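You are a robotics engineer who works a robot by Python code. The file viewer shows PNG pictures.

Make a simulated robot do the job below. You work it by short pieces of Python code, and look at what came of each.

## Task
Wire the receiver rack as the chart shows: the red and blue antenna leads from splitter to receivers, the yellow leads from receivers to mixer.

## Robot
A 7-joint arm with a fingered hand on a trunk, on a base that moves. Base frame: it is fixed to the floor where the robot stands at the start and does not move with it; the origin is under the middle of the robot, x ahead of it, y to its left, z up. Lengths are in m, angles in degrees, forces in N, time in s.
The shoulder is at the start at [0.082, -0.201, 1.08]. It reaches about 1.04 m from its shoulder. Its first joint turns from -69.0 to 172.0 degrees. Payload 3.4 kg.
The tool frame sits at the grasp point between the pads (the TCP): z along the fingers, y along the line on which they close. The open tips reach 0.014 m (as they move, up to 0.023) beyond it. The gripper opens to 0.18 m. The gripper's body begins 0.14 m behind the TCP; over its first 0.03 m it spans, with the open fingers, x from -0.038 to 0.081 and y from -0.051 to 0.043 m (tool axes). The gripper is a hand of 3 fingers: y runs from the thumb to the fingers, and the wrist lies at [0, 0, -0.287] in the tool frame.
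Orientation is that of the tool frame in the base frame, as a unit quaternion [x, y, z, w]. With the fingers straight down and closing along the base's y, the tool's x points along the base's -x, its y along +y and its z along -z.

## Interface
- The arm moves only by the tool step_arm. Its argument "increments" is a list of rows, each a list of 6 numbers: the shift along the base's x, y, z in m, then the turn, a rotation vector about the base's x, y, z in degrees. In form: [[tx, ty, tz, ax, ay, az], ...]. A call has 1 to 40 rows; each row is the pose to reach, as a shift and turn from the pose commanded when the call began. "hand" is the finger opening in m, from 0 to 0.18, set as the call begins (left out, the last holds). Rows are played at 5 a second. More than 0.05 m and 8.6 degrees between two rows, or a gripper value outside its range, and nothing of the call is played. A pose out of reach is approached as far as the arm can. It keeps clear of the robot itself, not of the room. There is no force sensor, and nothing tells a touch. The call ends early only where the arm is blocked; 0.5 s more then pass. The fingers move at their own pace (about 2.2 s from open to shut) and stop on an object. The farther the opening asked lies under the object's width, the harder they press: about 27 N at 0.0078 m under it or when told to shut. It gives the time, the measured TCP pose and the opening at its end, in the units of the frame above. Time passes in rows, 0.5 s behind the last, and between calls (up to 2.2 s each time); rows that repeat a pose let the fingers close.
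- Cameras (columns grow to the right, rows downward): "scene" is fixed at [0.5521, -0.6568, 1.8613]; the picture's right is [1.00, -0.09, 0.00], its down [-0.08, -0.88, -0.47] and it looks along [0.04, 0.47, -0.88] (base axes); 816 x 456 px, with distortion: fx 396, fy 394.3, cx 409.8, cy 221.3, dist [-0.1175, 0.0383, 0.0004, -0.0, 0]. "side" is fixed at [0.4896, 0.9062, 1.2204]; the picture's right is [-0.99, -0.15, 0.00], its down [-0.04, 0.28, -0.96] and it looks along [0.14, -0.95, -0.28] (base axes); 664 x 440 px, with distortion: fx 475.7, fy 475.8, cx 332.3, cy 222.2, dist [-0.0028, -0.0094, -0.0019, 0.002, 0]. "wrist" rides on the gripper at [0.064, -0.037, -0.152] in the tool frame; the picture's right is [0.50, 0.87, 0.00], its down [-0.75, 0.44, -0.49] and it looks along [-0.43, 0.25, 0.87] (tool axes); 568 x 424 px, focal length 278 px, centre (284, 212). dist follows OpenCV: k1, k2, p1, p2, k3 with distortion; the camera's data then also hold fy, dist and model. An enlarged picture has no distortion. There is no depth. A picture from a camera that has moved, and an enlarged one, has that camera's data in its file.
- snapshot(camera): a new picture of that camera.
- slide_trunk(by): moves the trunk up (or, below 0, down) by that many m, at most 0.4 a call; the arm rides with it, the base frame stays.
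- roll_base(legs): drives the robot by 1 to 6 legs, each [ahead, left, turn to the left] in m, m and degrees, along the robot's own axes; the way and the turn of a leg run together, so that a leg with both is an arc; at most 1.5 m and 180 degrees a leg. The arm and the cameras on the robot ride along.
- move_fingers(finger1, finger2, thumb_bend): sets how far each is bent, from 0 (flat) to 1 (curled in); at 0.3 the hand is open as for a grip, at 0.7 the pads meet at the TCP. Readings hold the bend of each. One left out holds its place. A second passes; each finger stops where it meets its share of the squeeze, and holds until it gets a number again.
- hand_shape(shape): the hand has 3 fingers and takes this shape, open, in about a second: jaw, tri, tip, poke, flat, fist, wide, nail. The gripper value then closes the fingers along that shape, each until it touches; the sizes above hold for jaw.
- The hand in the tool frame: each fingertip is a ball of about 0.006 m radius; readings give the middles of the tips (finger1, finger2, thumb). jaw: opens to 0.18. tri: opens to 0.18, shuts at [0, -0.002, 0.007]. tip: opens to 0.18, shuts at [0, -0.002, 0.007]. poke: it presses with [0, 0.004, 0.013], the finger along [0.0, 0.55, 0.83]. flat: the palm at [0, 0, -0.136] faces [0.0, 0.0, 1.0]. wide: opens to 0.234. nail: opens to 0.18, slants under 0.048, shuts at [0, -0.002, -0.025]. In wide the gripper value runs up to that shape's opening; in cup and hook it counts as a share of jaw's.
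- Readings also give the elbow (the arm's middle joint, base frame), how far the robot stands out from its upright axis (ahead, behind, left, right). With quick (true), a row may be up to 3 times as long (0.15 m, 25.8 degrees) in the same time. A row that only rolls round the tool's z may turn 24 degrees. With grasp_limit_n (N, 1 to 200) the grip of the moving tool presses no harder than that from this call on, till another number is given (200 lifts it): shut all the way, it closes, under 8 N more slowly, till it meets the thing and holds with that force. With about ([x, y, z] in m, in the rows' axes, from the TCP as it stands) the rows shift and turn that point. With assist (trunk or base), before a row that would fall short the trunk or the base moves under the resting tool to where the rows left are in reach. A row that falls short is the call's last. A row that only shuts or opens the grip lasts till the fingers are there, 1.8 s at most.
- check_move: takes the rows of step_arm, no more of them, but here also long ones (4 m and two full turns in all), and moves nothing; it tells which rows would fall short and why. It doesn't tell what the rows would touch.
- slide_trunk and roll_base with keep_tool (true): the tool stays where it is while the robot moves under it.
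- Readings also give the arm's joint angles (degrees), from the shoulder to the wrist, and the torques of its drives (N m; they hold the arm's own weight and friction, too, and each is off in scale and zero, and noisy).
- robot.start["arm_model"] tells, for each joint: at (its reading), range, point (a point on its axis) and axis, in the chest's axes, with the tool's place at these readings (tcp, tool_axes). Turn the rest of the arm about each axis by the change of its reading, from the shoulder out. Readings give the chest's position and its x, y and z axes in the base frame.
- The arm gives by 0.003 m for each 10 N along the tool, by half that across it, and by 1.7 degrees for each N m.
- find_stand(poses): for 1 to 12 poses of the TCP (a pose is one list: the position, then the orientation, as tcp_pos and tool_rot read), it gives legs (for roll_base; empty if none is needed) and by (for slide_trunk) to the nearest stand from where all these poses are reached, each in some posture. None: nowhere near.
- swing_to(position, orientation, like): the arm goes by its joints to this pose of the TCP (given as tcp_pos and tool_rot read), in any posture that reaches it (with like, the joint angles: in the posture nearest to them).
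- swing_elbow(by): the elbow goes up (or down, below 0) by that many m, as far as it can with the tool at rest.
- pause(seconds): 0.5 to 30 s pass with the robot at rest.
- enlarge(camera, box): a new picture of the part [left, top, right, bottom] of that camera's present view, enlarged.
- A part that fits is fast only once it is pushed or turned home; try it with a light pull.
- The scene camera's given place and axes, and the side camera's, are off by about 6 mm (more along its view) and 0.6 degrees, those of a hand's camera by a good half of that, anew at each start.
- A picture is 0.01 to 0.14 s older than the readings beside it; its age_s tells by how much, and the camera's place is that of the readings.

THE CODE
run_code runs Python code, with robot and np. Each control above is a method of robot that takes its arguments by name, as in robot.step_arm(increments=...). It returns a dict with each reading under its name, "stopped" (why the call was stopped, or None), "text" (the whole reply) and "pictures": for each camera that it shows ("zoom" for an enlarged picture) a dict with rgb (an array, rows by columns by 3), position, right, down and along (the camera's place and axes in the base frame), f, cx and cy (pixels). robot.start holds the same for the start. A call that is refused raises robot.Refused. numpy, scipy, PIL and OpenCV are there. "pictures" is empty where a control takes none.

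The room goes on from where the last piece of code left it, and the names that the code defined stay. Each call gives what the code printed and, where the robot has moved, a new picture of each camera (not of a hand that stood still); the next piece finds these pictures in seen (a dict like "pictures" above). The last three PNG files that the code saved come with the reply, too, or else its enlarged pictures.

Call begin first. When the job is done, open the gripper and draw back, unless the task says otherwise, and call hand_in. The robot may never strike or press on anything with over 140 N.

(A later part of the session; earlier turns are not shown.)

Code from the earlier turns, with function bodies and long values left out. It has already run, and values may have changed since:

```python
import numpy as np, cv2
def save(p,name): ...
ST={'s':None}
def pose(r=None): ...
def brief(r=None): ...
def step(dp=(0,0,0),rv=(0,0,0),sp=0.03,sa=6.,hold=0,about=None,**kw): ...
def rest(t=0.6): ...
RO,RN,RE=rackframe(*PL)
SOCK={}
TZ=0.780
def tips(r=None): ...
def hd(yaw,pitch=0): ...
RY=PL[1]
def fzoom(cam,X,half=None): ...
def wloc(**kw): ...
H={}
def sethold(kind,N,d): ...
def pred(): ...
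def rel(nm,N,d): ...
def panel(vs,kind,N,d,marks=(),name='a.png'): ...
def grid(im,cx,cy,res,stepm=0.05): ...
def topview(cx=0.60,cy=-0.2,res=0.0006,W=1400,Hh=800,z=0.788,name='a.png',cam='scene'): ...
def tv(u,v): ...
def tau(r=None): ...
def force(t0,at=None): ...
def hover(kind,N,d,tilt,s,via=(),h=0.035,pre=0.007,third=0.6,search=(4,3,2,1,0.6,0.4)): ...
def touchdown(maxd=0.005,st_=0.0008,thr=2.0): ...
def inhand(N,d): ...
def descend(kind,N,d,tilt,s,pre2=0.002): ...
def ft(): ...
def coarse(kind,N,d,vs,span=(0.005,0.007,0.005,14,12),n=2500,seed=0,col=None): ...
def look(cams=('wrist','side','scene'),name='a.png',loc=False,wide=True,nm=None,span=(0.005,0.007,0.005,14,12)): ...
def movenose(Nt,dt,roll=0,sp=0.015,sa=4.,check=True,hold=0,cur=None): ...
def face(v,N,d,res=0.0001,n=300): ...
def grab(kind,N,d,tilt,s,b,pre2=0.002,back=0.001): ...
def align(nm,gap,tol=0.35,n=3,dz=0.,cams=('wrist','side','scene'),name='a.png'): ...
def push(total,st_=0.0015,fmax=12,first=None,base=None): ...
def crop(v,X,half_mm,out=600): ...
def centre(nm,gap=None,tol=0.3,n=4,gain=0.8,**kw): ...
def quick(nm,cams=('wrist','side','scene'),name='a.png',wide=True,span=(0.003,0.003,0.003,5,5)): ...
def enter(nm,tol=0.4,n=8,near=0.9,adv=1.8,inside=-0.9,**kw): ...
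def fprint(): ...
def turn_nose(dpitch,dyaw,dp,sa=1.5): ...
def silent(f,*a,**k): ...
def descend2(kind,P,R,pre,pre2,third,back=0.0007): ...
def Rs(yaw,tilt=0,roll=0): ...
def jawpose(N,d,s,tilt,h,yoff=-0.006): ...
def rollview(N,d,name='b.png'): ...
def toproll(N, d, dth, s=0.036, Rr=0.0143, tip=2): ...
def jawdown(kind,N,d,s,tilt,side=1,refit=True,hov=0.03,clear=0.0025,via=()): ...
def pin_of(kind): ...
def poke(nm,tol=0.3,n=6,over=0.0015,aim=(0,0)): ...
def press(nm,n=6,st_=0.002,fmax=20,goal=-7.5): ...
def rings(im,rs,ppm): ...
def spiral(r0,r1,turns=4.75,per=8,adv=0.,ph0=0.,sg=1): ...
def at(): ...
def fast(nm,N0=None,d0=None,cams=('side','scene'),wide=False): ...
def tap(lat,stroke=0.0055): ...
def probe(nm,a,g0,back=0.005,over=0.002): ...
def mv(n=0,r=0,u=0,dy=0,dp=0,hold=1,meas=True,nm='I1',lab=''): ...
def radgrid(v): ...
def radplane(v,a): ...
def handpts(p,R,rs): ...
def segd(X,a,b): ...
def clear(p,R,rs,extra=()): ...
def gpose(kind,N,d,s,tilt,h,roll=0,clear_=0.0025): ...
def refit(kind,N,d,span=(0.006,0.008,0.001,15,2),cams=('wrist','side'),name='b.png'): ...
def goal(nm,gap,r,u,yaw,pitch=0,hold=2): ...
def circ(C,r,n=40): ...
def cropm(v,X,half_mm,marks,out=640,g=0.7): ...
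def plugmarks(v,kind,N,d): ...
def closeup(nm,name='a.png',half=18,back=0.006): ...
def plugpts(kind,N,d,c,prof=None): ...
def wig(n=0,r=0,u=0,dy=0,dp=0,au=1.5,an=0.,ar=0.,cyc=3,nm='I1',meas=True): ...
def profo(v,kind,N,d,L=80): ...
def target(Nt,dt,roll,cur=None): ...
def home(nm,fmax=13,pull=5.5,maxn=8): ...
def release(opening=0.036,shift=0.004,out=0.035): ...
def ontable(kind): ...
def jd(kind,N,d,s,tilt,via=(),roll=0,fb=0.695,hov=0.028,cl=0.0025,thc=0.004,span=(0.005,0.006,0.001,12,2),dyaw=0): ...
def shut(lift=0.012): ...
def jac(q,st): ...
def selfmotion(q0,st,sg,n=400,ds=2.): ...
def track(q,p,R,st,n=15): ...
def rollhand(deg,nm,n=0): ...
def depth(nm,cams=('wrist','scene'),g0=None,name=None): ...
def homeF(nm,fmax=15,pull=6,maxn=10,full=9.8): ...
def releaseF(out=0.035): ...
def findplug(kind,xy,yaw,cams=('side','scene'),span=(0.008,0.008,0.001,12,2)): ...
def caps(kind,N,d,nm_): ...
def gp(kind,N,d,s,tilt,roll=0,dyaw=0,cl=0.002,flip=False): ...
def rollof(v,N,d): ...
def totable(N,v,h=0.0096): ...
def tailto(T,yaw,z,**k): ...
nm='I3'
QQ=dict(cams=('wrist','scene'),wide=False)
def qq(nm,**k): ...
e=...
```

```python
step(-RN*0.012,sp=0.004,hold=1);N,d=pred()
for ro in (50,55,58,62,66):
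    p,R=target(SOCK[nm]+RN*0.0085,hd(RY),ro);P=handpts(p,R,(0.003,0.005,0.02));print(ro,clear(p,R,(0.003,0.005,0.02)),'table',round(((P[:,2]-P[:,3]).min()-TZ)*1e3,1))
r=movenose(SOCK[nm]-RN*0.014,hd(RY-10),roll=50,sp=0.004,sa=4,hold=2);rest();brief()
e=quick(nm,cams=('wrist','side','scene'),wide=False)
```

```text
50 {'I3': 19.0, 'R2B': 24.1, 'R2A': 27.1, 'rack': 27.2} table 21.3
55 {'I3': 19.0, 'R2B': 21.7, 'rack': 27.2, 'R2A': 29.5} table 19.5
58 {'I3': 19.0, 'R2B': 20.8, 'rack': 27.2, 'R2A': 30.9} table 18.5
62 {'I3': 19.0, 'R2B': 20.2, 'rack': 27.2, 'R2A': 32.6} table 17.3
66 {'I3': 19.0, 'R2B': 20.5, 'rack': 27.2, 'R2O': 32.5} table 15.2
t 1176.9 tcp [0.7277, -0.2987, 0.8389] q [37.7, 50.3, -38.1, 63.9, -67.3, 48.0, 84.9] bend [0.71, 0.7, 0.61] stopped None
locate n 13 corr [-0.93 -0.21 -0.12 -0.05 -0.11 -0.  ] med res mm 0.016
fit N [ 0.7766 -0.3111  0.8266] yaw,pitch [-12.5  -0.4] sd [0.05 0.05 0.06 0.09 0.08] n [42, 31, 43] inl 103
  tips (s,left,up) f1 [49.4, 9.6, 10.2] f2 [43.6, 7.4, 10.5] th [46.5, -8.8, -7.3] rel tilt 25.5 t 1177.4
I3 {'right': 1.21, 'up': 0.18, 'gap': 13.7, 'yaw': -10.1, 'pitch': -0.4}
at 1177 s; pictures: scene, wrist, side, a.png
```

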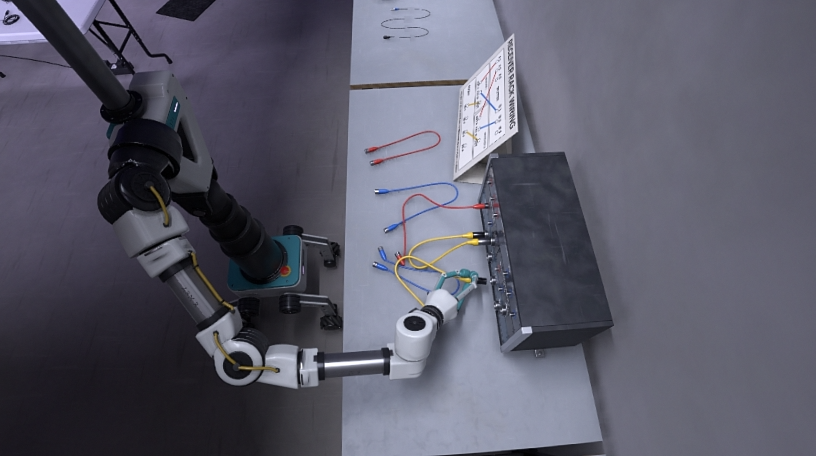

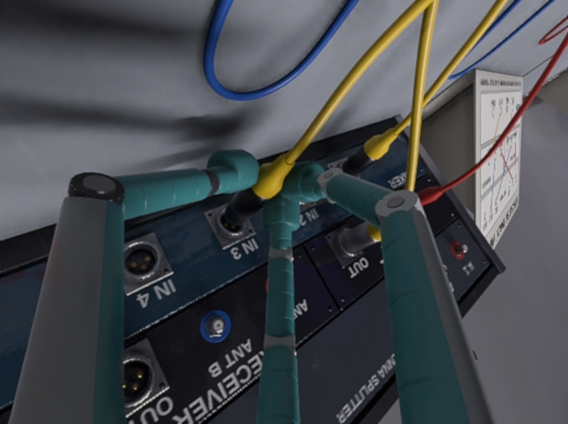

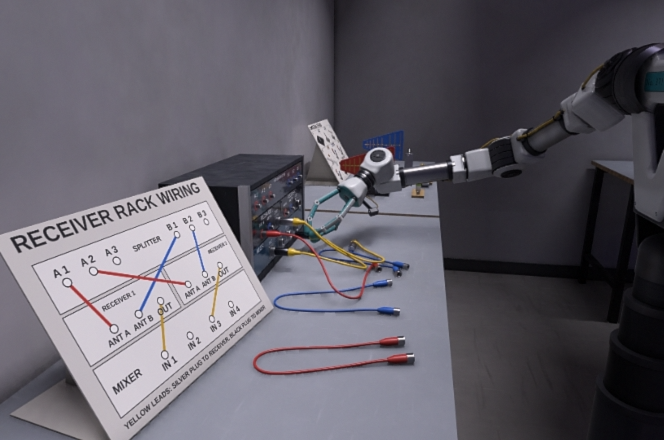

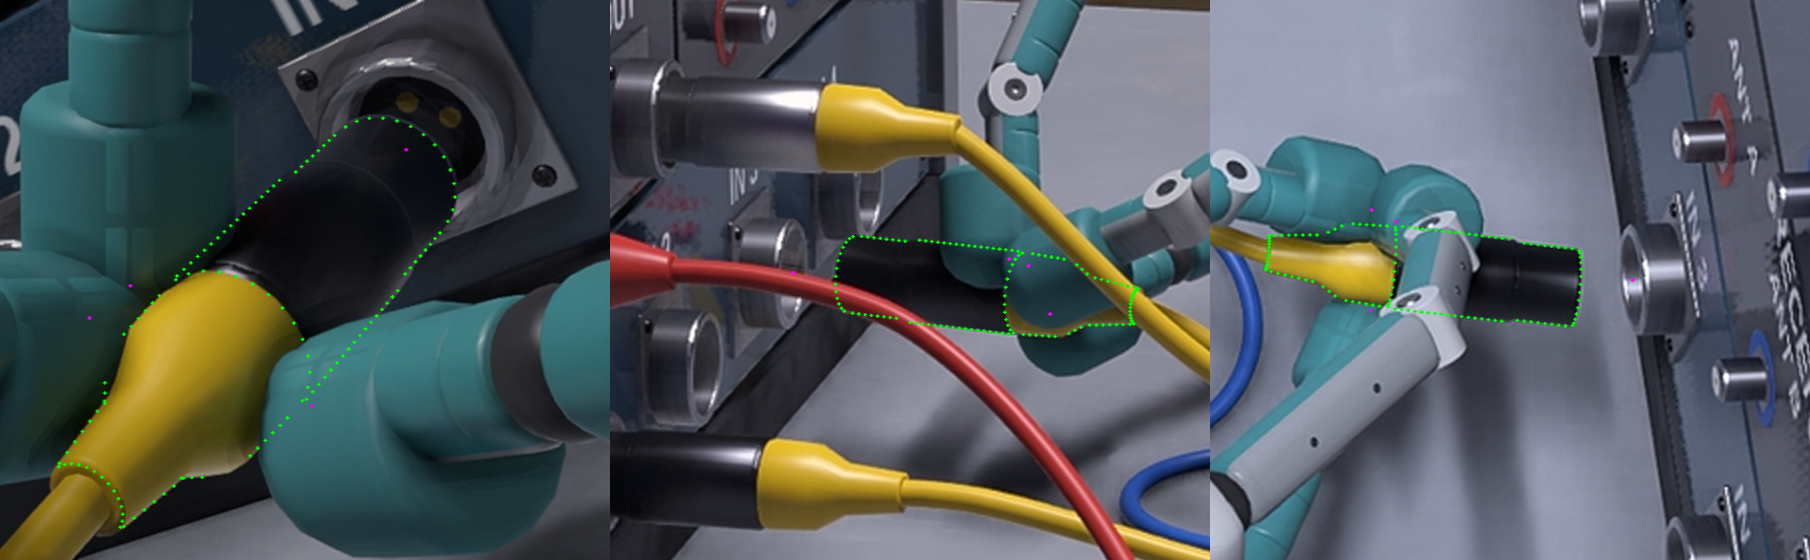

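```python
H['t0']=tau()
r=movenose(SOCK[nm]-RN*0.014,hd(RY-10),roll=10,sp=0.004,sa=3,hold=2);rest();fprint()
H['t0']=tau()
r=movenose(SOCK[nm]-RN*0.014,hd(RY-10),roll=7,sp=0.004,sa=2,hold=2);rest();fprint()
P=handpts(*pose(),(0.003,0.005,0.02));print('table',round(((P[:,2]-P[:,3]).min()-TZ)*1e3,1),P[np.argmin(P[:,2]-P[:,3])].round(3))
QQ['cams']=('wrist','side','scene')
e=qq(nm)
z=fzoom('side',tips()[2]+[-0.03,-0.05,0],90);save(z['rgb'],'b.png')
```

```text
F(back,right,up) [-1.3  0.1  0.2] [[0.0019, 0.0037, 0.0072], [0.0, -0.0217, 0.0049]]
   F(back,right,up) [-0.7  0.4  0.2] [[0.0019, 0.0037, 0.0072], [0.0, -0.0217, 0.0049]]
table 14.2 [ 0.714 -0.333  0.802  0.008]
    {'right': -0.74, 'up': 0.93, 'gap': 14.58, 'yaw': -9.6, 'pitch': 0.1} [39, 35, 39] inl 106 | f1  [50.4, 5.8, 11.6] tilt 25.8
at 1182 s; pictures: scene, wrist, side, a.png, b.png
```

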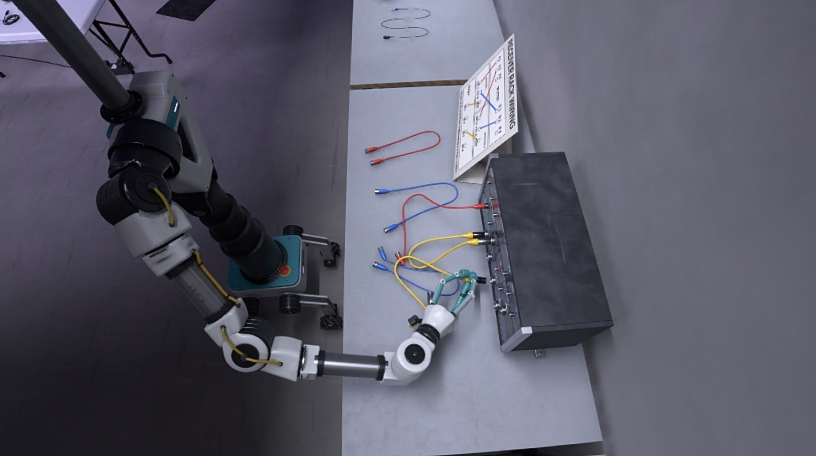

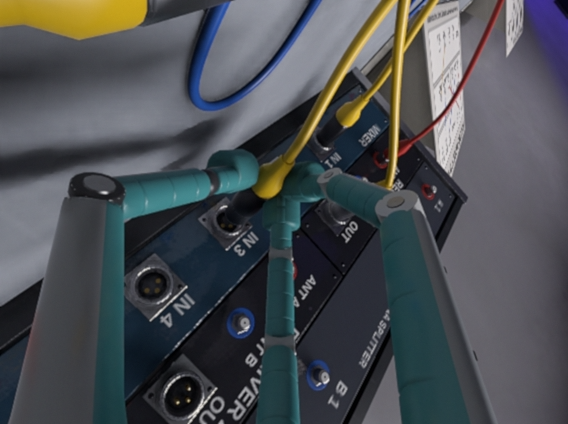

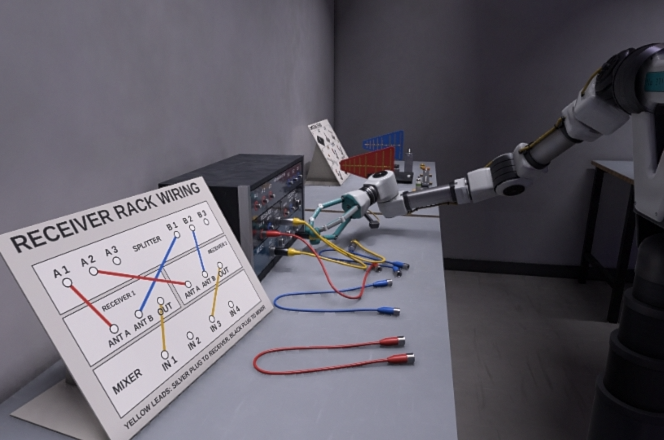

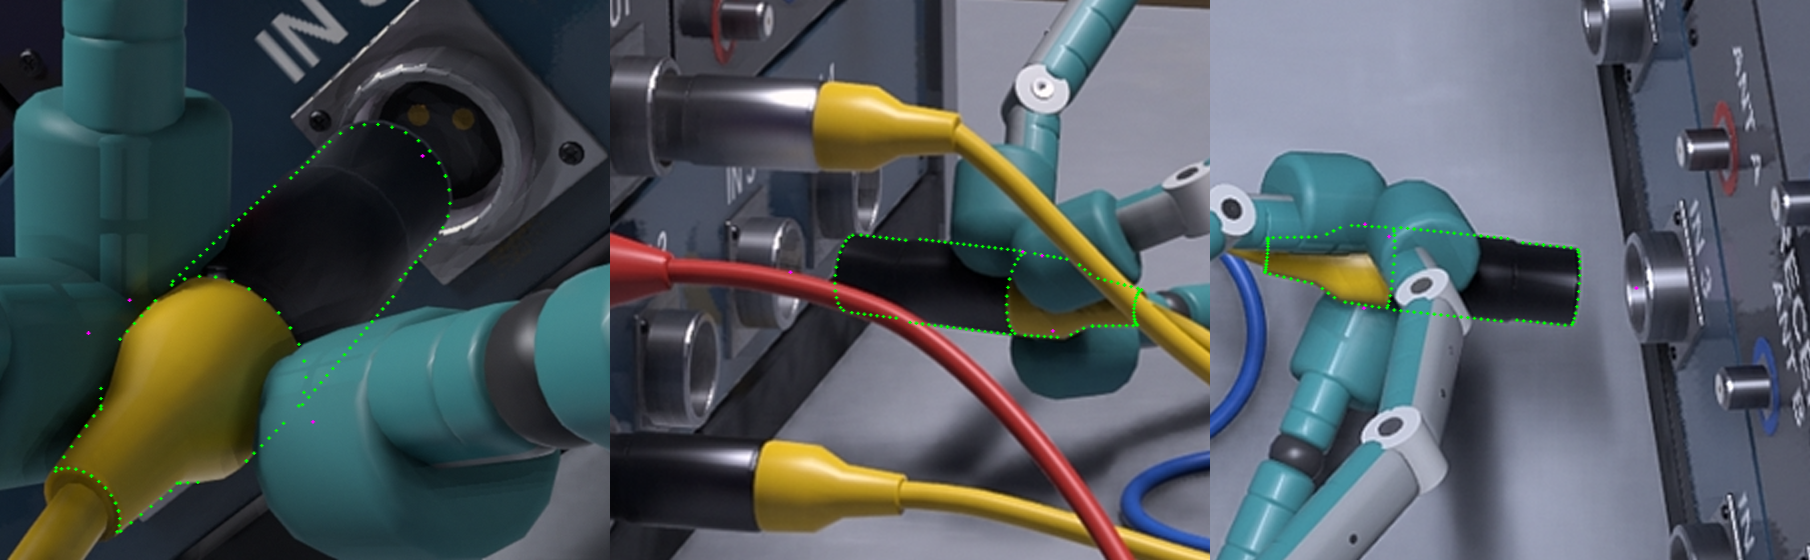

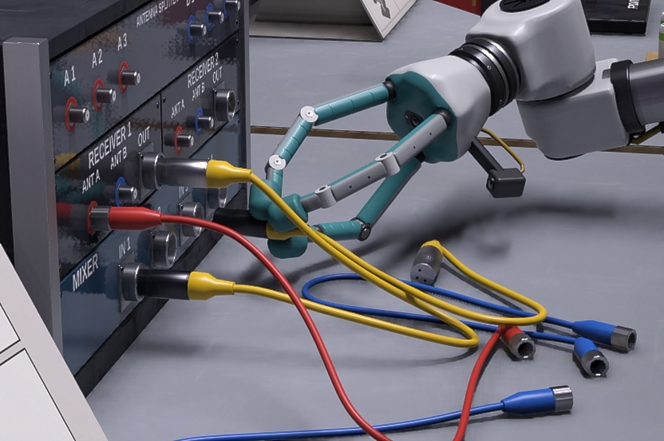

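```python
e=goal(nm,5,1.0,0,-12);H['t0']=tau()
e=goal(nm,1.0,1.0,0,-12);fprint()
e=mv(n=e['gap']-0.4,r=-(e['right']+0.6),u=-e['up'],nm=nm)
closeup(nm,'b.png')
```

```text
goal (5, 1.0, 0, -12)    {'right': 1.2, 'up': 0.06, 'gap': 5.46, 'yaw': -12.0, 'pitch': -0.1} [49, 43, 38] inl 117 | f1  [50.6, 6.6, 11.0] tilt 25.9
goal (1.0, 1.0, 0, -12)    {'right': 1.4, 'up': 0.43, 'gap': 1.47, 'yaw': -12.1, 'pitch': 0.3} [48, 36, 34] inl 105 | f1  [50.1, 5.9, 12.9] tilt 25.7
   F(back,right,up) [-0.   0.3  0.2] [[0.0019, 0.0037, 0.0072], [0.0, -0.0217, 0.0049]]
 (np.float64(1.0699999999999998), np.float64(-2.0), np.float64(-0.43), 0, 0) [1.2 0.7 0.1]    {'right': 0.34, 'up': -0.18, 'gap': 0.39, 'yaw': -13.0, 'pitch': 0.5} [48, 34, 36] inl 105 | f1  [49.8, 6.4, 12.3] tilt 24.8
at 1188 s; pictures: scene, wrist, side, a.png, b.png
```

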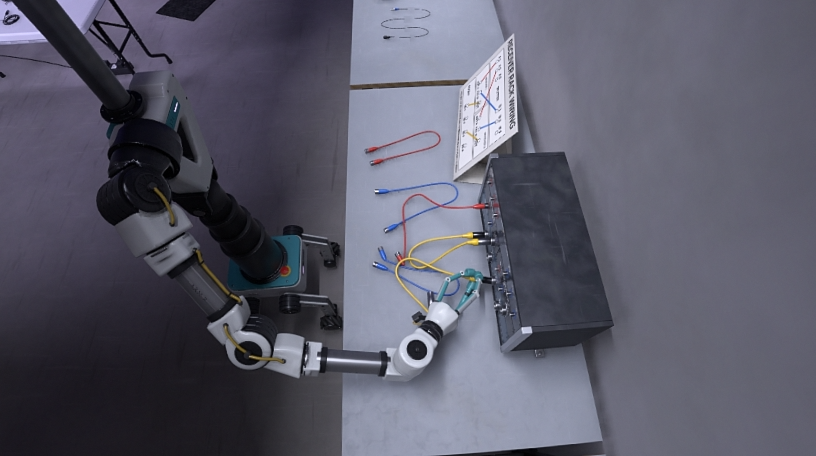

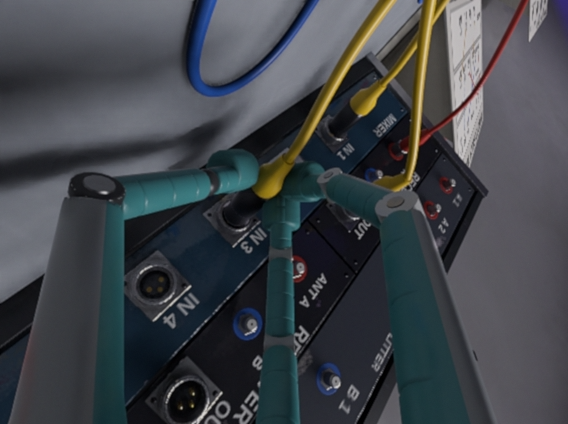

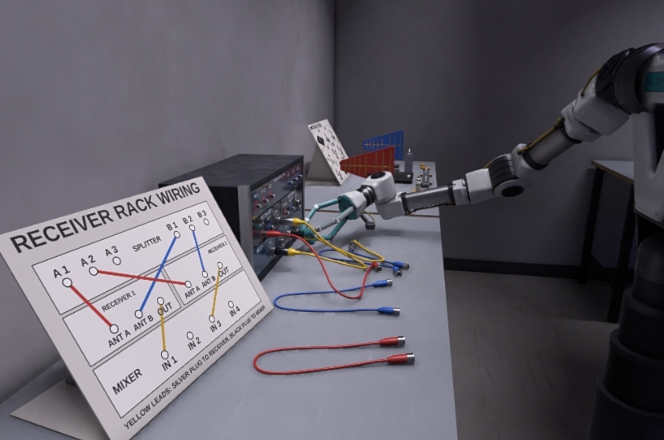

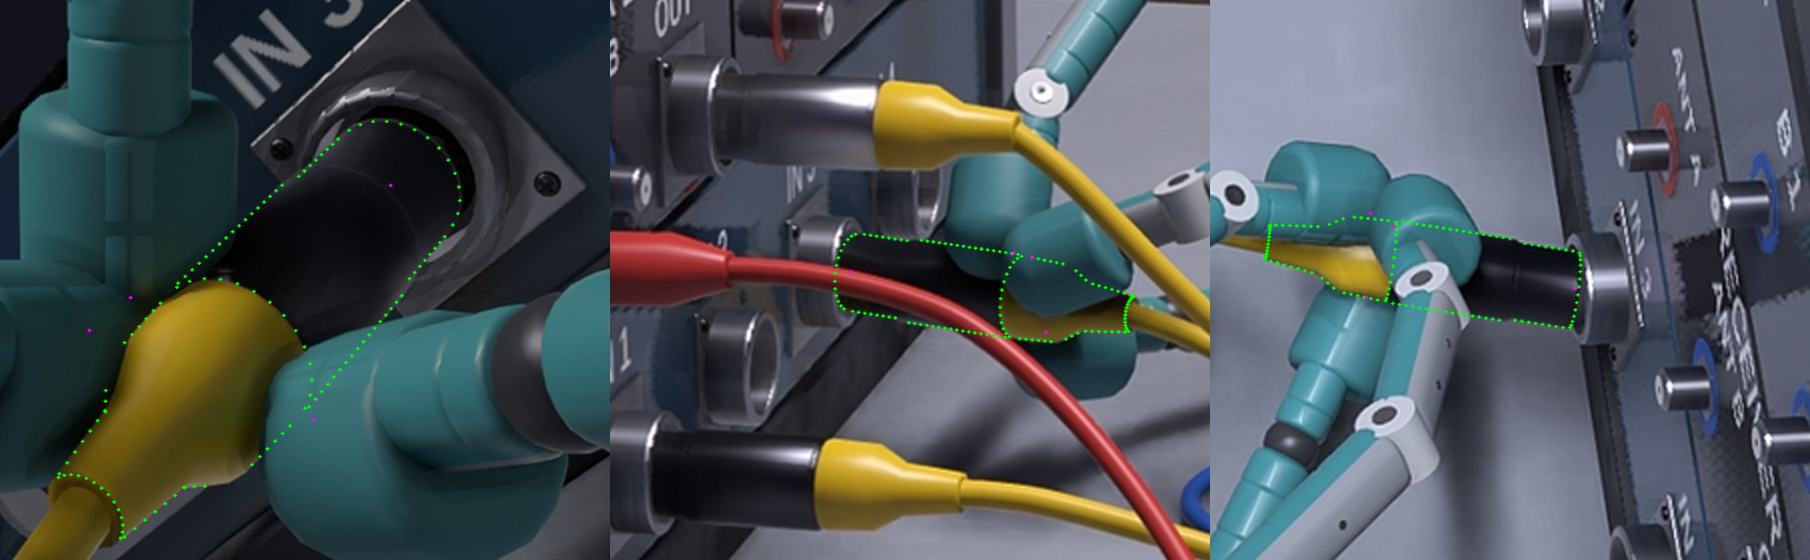

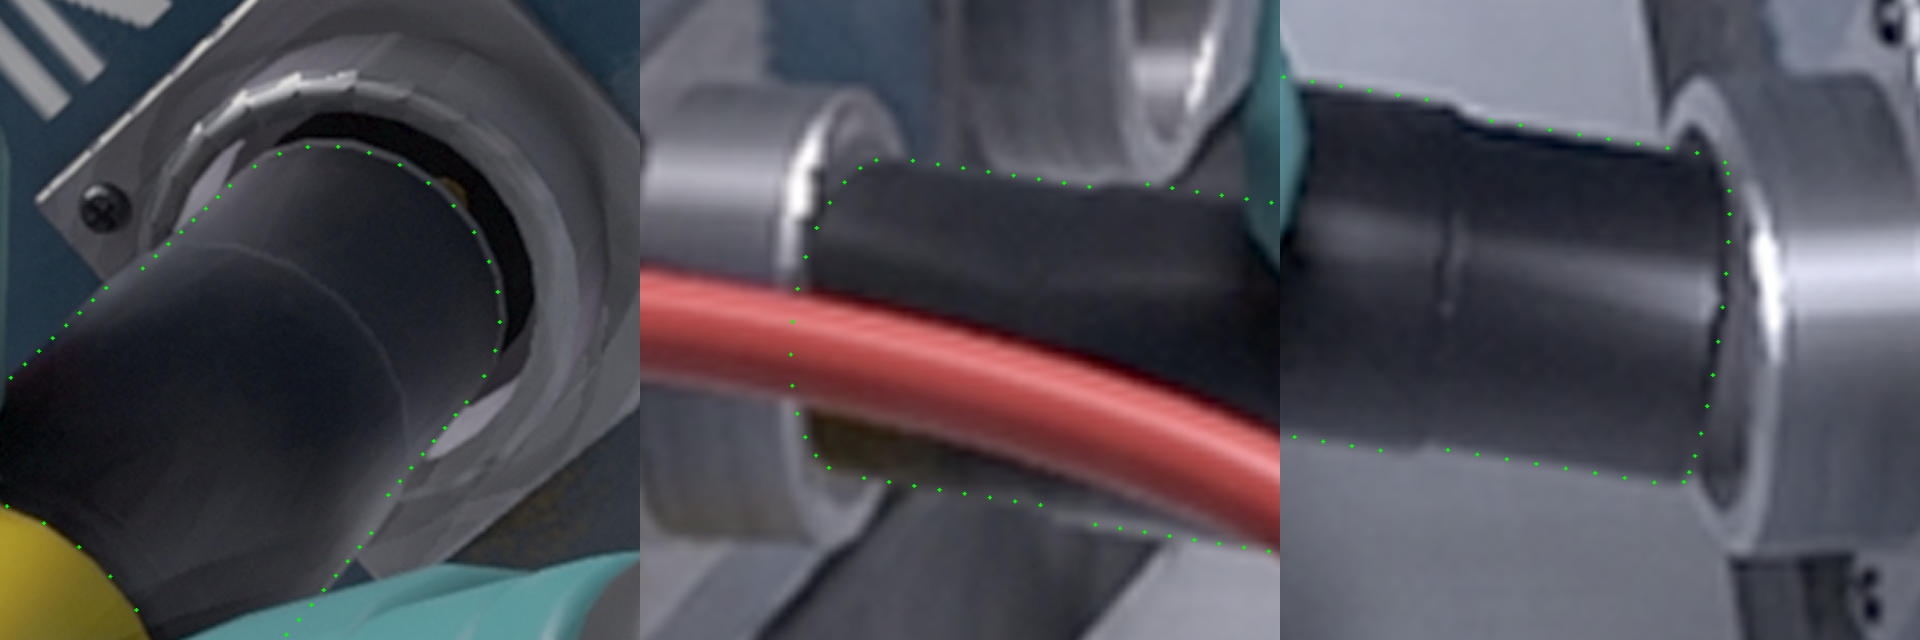

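```python
e=mv(n=1.5,r=-0.3,nm=nm)
e=mv(n=0.3,r=-0.3,dy=5,nm=nm)
e=mv(n=0.8,dy=4,nm=nm)
e=mv(n=1.0,dy=3,nm=nm)
closeup(nm,'b.png')
```

```text
(1.5, -0.3, 0, 0, 0) [4.  1.  0.3]    {'right': 0.4, 'up': -0.44, 'gap': -0.17, 'yaw': -14.2, 'pitch': 0.3} [42, 33, 35] inl 90 | f1  [50.1, 7.3, 11.9] tilt 23.7
 (0.3, -0.3, 0, 5, 0) [3.8 1.2 0.2]    {'right': 0.47, 'up': -0.18, 'gap': -0.0, 'yaw': -9.6, 'pitch': 0.7} [31, 33, 35] inl 80 | f1  [50.5, 6.3, 12.2] tilt 22.8
 (0.8, 0, 0, 4, 0) [8.2 2.5 1. ]    {'right': 0.17, 'up': -0.12, 'gap': -0.08, 'yaw': -5.1, 'pitch': 1.0} [43, 30, 26] inl 88 | f1  [48.9, 6.7, 12.0] tilt 23.3
 (1.0, 0, 0, 3, 0) [11.1  3.2  2.7]    {'right': 0.19, 'up': -0.4, 'gap': -0.05, 'yaw': -1.7, 'pitch': 0.9} [42, 36, 27] inl 95 | f1  [49.8, 6.8, 9.9] tilt 23.8
at 1194 s; pictures: scene, wrist, side, a.png, b.png
```

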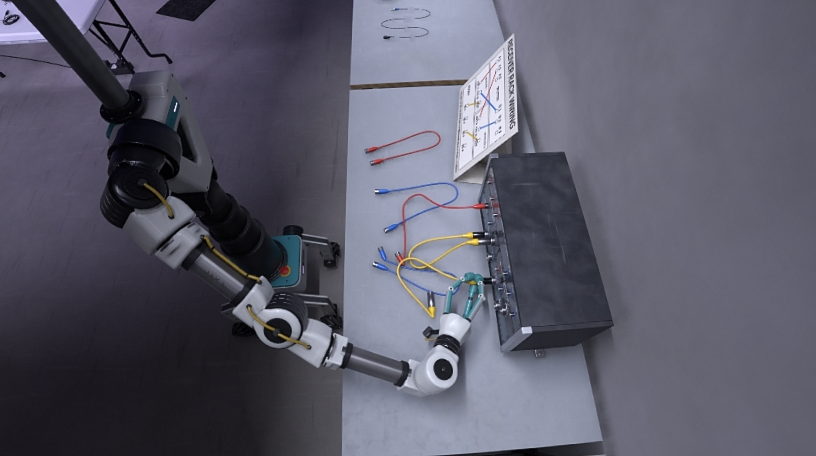

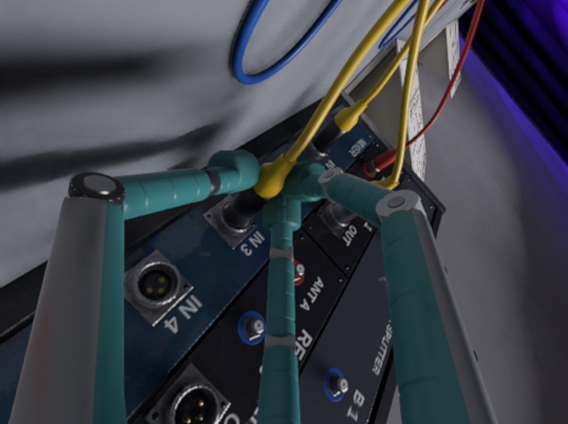

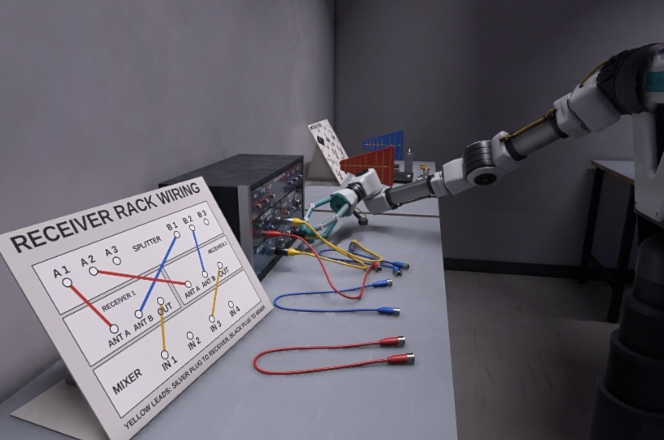

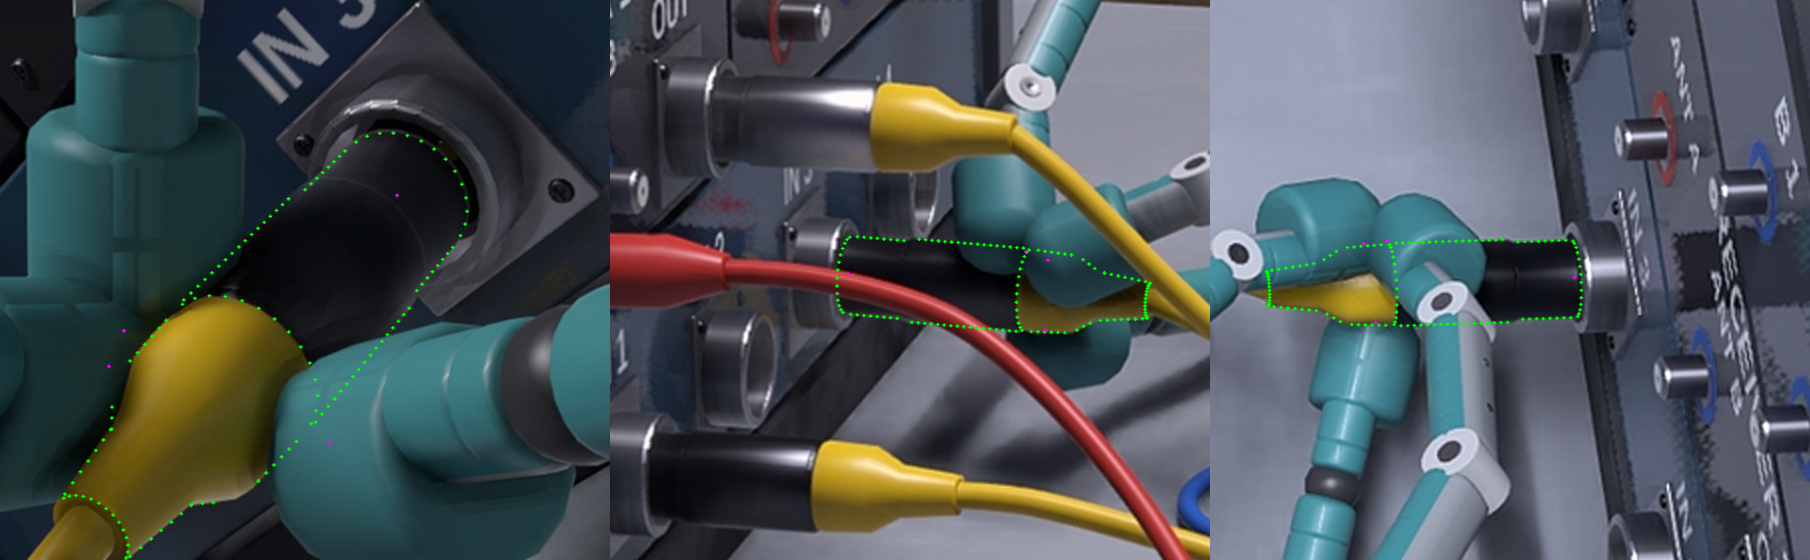

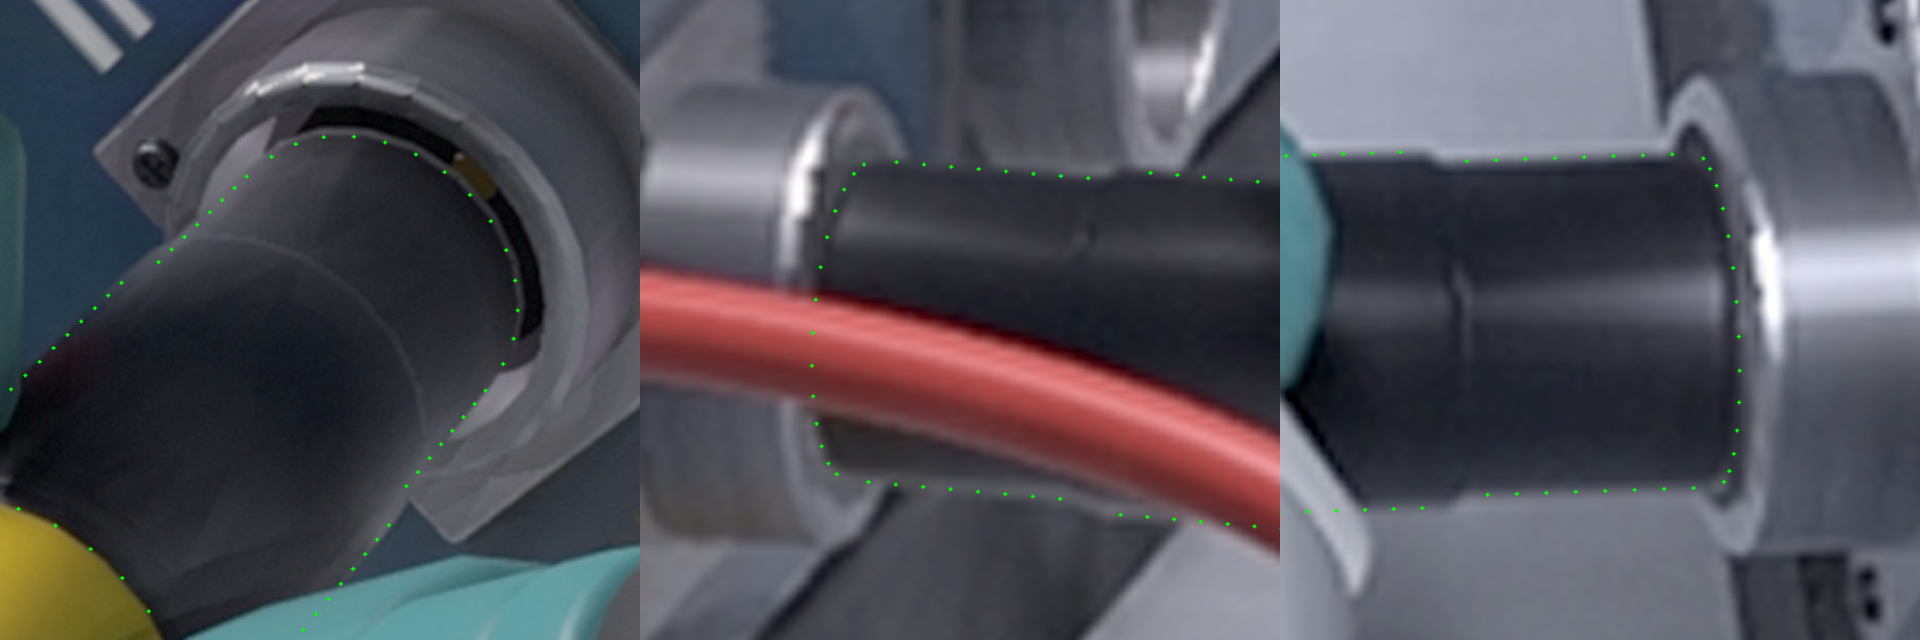

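```python
e=mv(n=-2.5,r=1.5,u=0.8,dy=1.0,nm=nm)
for i in range(3):
    e=rollhand(3,nm);F=fprint();P=handpts(*pose(),(0.003,0.005,0.02));print('table',round(((P[:,2]-P[:,3]).min()-TZ)*1e3,1))
    if e['gap']<-0.6: break
closeup(nm,'b.png')
```

```text
(-2.5, 1.5, 0.8, 1.0, 0) [7.1 3.3 0.9]    {'right': 0.24, 'up': -0.33, 'gap': -0.11, 'yaw': 0.4, 'pitch': -0.1} [48, 36, 27] inl 97 | f1  [48.2, 5.0, 11.2] tilt 25.1
    {'right': 0.59, 'up': -0.21, 'gap': -0.03, 'yaw': 0.8, 'pitch': 0.7} [38, 38, 31] inl 102 | f1  [50.9, 5.3, 11.2] tilt 24.9
   F(back,right,up) [9.9 3.4 2.4] [[0.0031, 0.0026, 0.0065], [0.0, -0.0217, 0.0049]]
table 11.0
    {'right': 1.08, 'up': -0.24, 'gap': -0.11, 'yaw': 0.6, 'pitch': 0.2} [43, 42, 31] inl 110 | f1  [51.0, 4.4, 10.6] tilt 24.9
   F(back,right,up) [7.7 0.2 1.6] [[0.0031, 0.0026, 0.0065], [0.0, -0.0217, 0.0049]]
table 5.8
    {'right': 1.41, 'up': -0.73, 'gap': -0.11, 'yaw': 0.2, 'pitch': -0.4} [41, 40, 27] inl 98 | f1  [50.3, 3.7, 10.9] tilt 25.3
   F(back,right,up) [6.2 3.4 0.1] [[0.0022, 0.0024, 0.0066], [0.0, -0.0217, 0.0049]]
table 3.0
at 1203 s; pictures: scene, wrist, side, a.png, b.png
```

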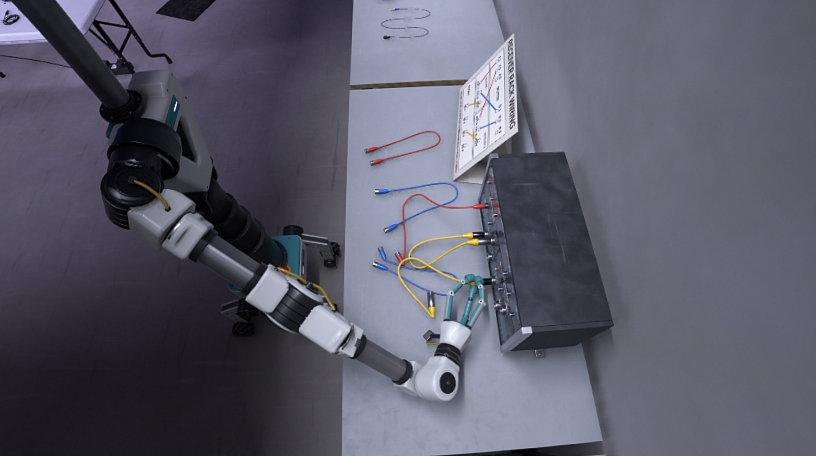

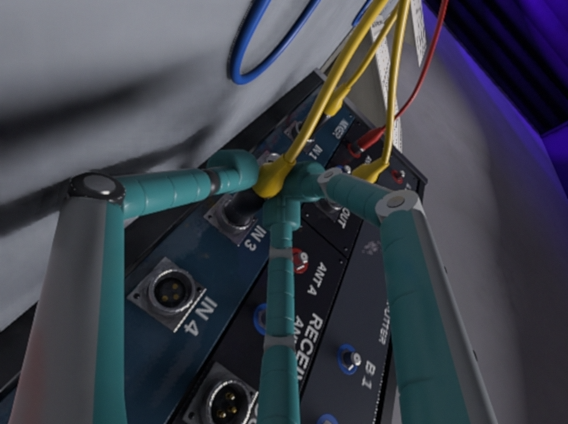

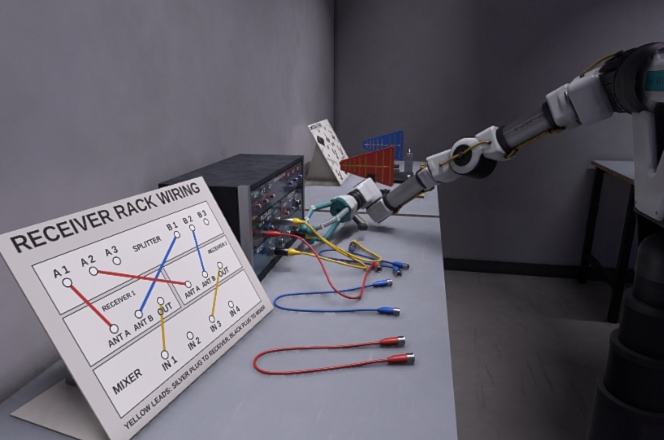

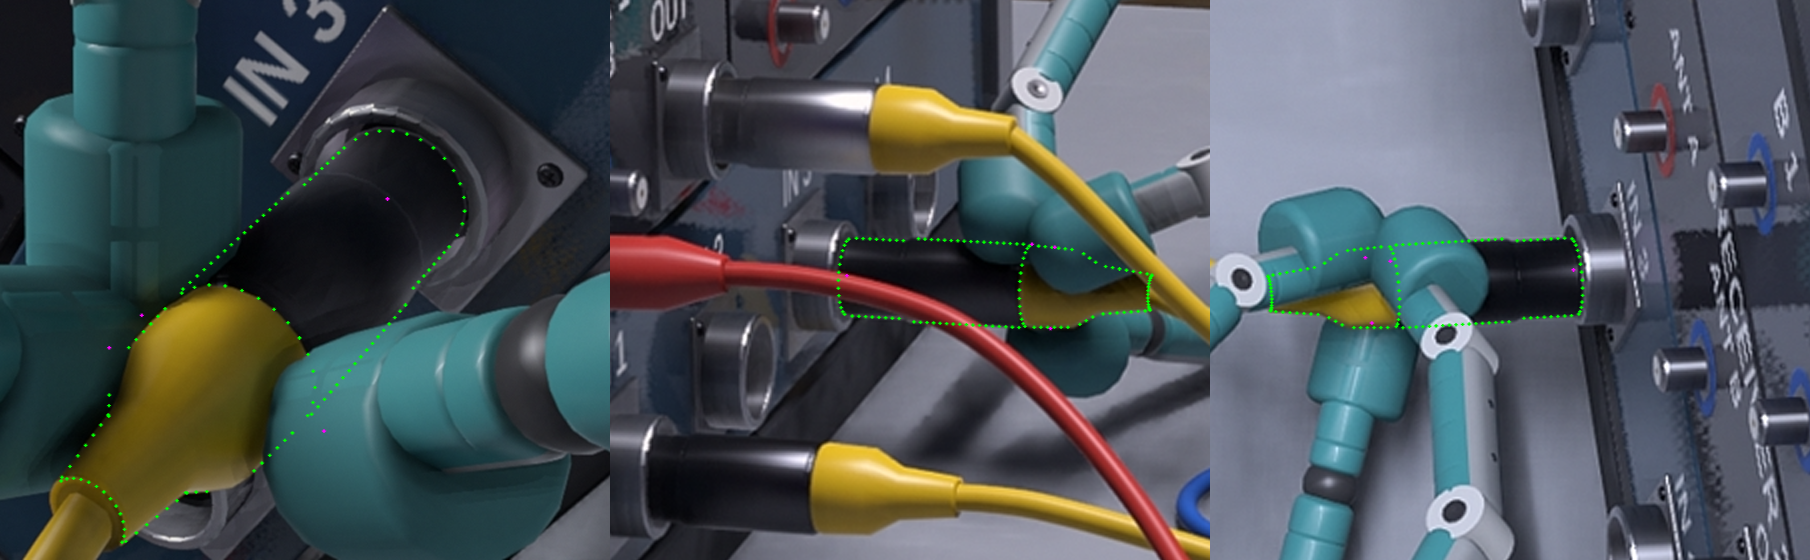

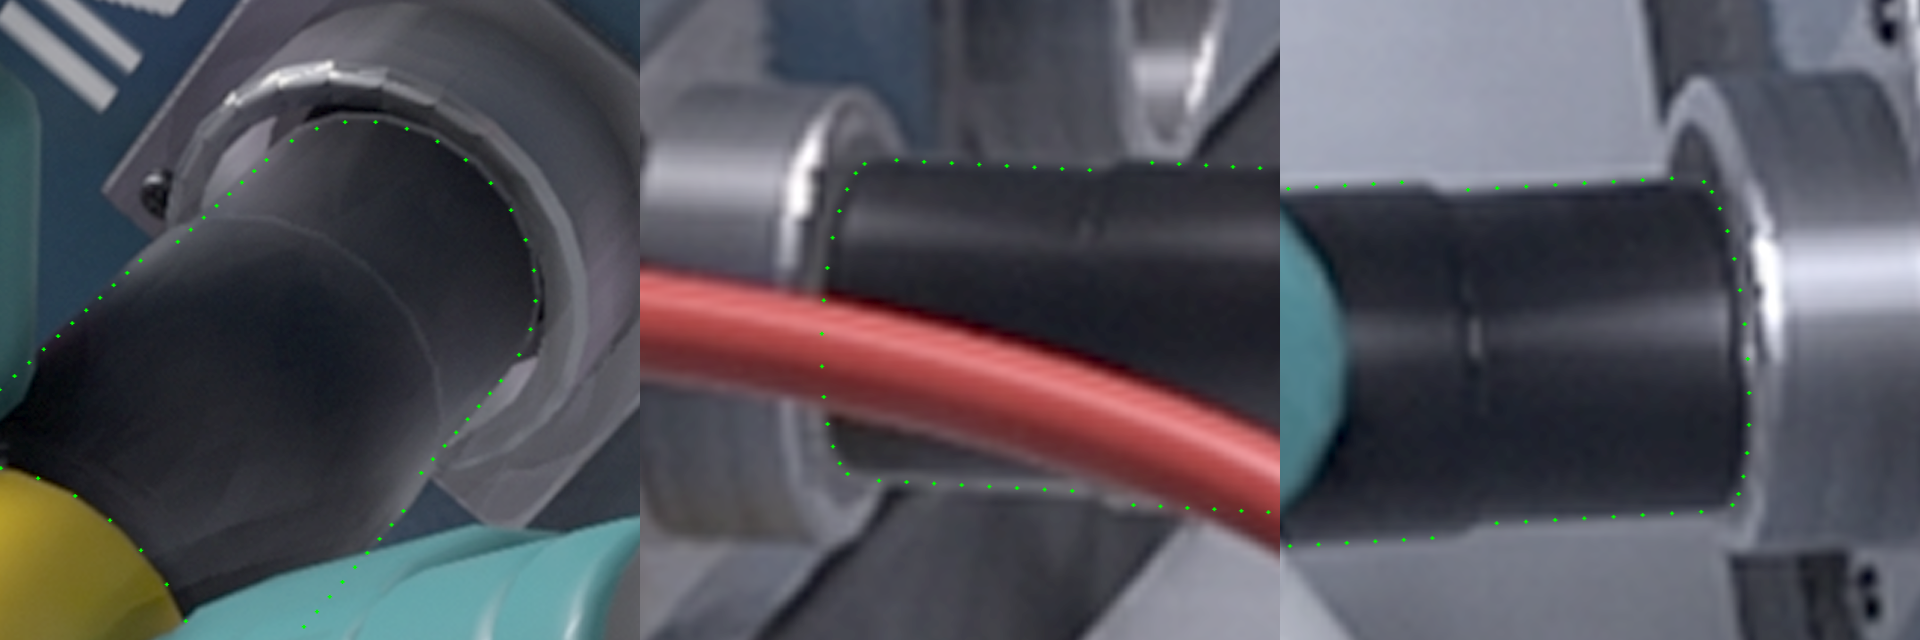

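```python
e=mv(n=-5,nm=nm);brief();print(ST['s']['elbow'] if 'elbow' in ST['s'] else list(ST['s'].keys()))
e=goal(nm,1.5,0,0,0);H['t0']=tau()
e=mv(n=e['gap']-0.8,r=-e['right'],u=-e['up'],nm=nm)
z=fzoom('side',pose()[0]-pose()[1][:,2]*0.2,90);save(z['rgb'],'b.png')
```

```text
(-5, 0, 0, 0, 0) [0.9 1.2 2.1]    {'right': 2.05, 'up': 0.7, 'gap': 1.02, 'yaw': 0.4, 'pitch': 0.5} [36, 36, 33] inl 96 | f1  [48.9, 2.5, 9.5] tilt 25.3
t 1204.9 tcp [0.7395, -0.3155, 0.8355] q [63.3, 33.3, -139.4, 16.4, 53.1, 83.9, 40.1] bend [0.71, 0.7, 0.61] stopped None
[0.3116, -0.3947, 1.046]
goal (1.5, 0, 0, 0)    {'right': 0.21, 'up': -0.4, 'gap': 2.58, 'yaw': 0.1, 'pitch': 0.0} [38, 39, 32] inl 98 | f1  [49.6, 3.6, 10.7] tilt 25.0
 (np.float64(1.78), np.float64(-0.21), np.float64(0.4), 0, 0) [ 1.3 -1.1  0.5]    {'right': -0.11, 'up': -0.62, 'gap': 0.16, 'yaw': -1.3, 'pitch': -0.3} [30, 45, 21] inl 80 | f1  [50.3, 3.7, 11.4] tilt 24.0
at 1208 s; pictures: scene, wrist, side, a.png, b.png
```

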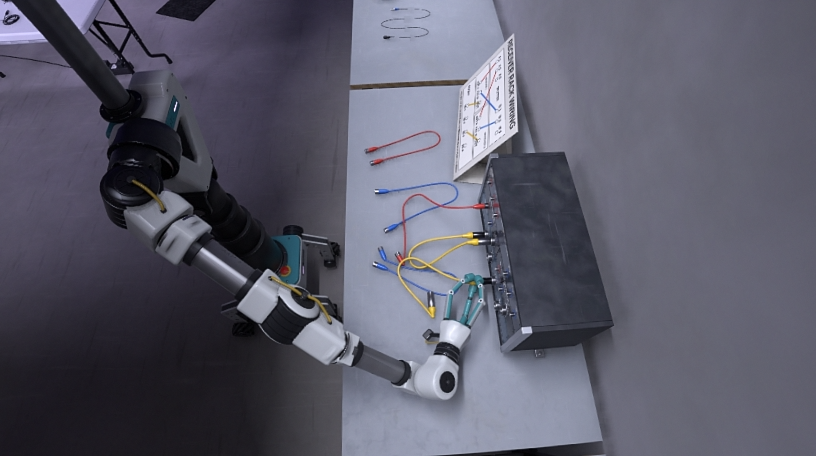

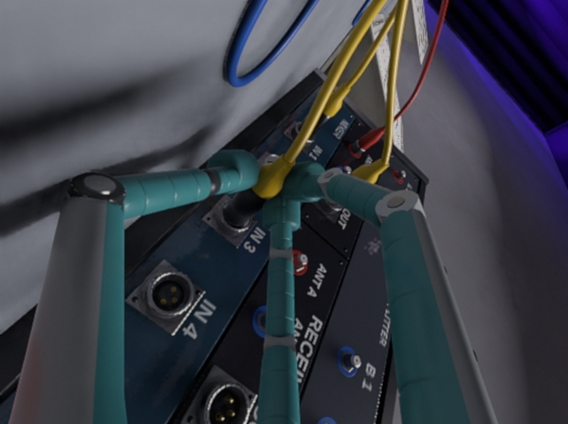

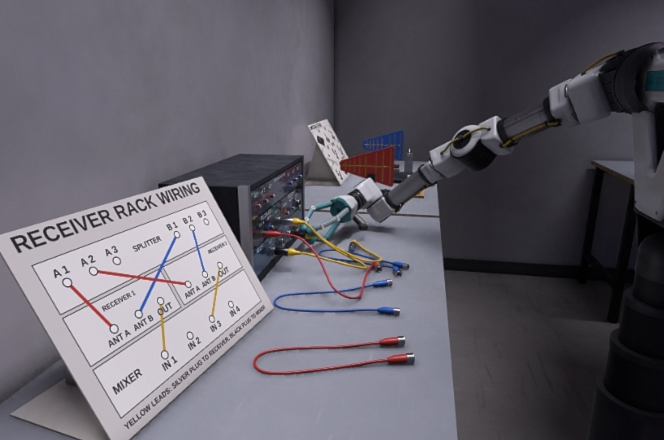

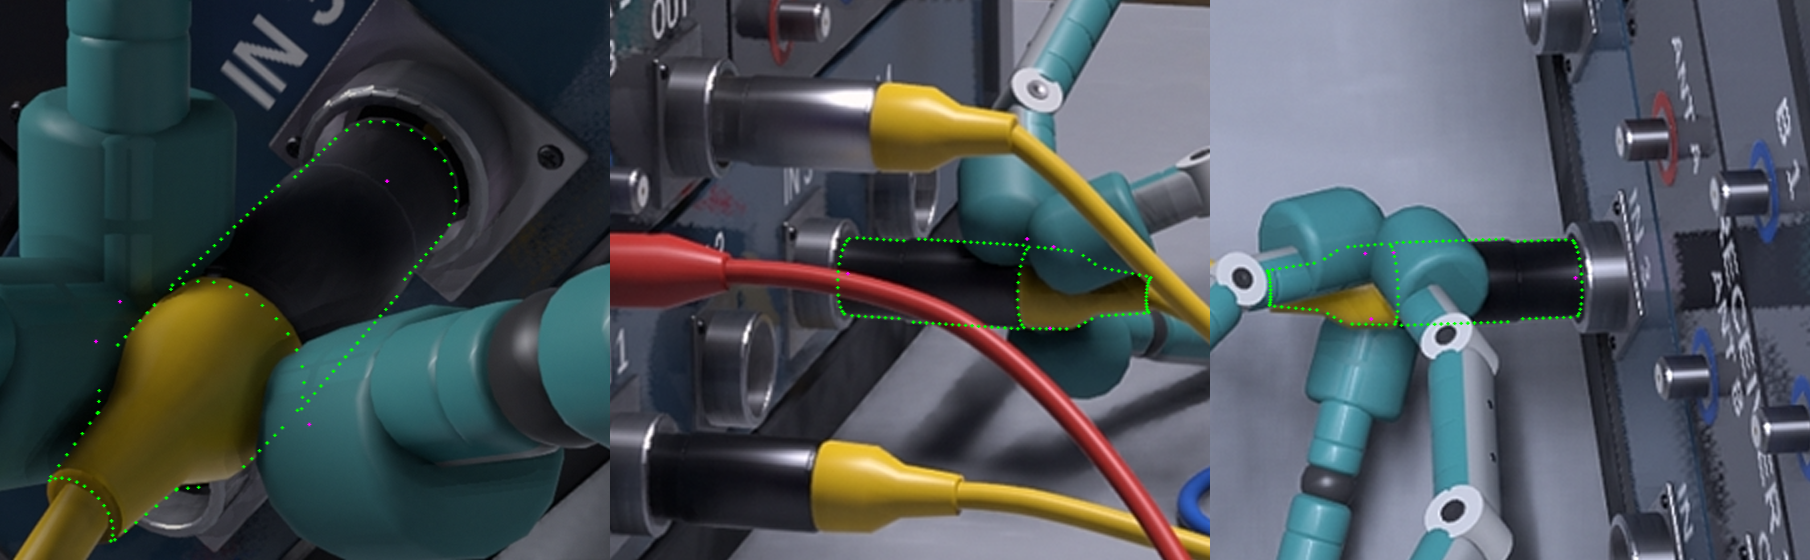

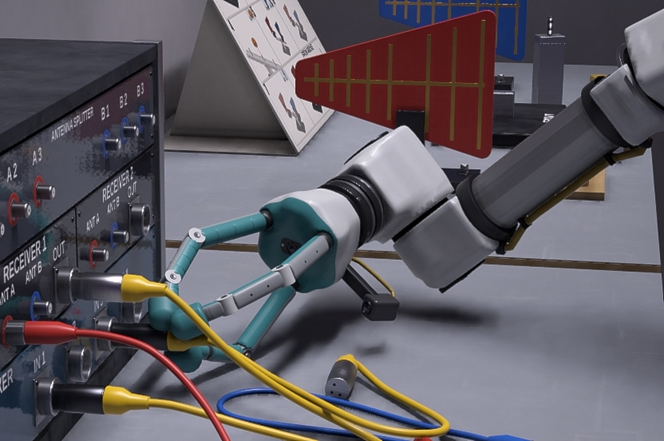

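```python
e=mv(n=-0.8,u=0.8,dy=1,nm=nm)
e=mv(n=e['gap']+0.3,r=-e['right'],u=-e['up'],nm=nm)
e=mv(n=1.5,nm=nm)
closeup(nm,'b.png');brief()
```

```text
(-0.8, 0, 0.8, 1, 0) [-0.1 -1.5 -0.9]    {'right': -0.24, 'up': -0.45, 'gap': 1.88, 'yaw': 0.9, 'pitch': -0.2} [40, 40, 29] inl 89 | f1  [50.4, 3.2, 11.5] tilt 25.0
 (np.float64(2.1799999999999997), np.float64(0.24), np.float64(0.45), 0, 0) [ 0.3 -1.1 -1.5]    {'right': -1.08, 'up': 0.01, 'gap': 1.65, 'yaw': 1.1, 'pitch': -0.3} [41, 38, 35] inl 102 | f1  [50.2, 4.1, 11.3] tilt 25.3
 (1.5, 0, 0, 0, 0) [ 0.  -1.2 -1.9]    {'right': -2.73, 'up': 0.7, 'gap': 1.32, 'yaw': 1.1, 'pitch': -0.2} [46, 37, 32] inl 102 | f1  [49.9, 3.9, 11.5] tilt 25.2
t 1213.0 tcp [0.7386, -0.31, 0.8381] q [66.9, 34.2, -145.8, 22.1, 57.3, 83.2, 38.1] bend [0.71, 0.7, 0.61] stopped None
at 1213 s; pictures: scene, wrist, side, a.png, b.png
```

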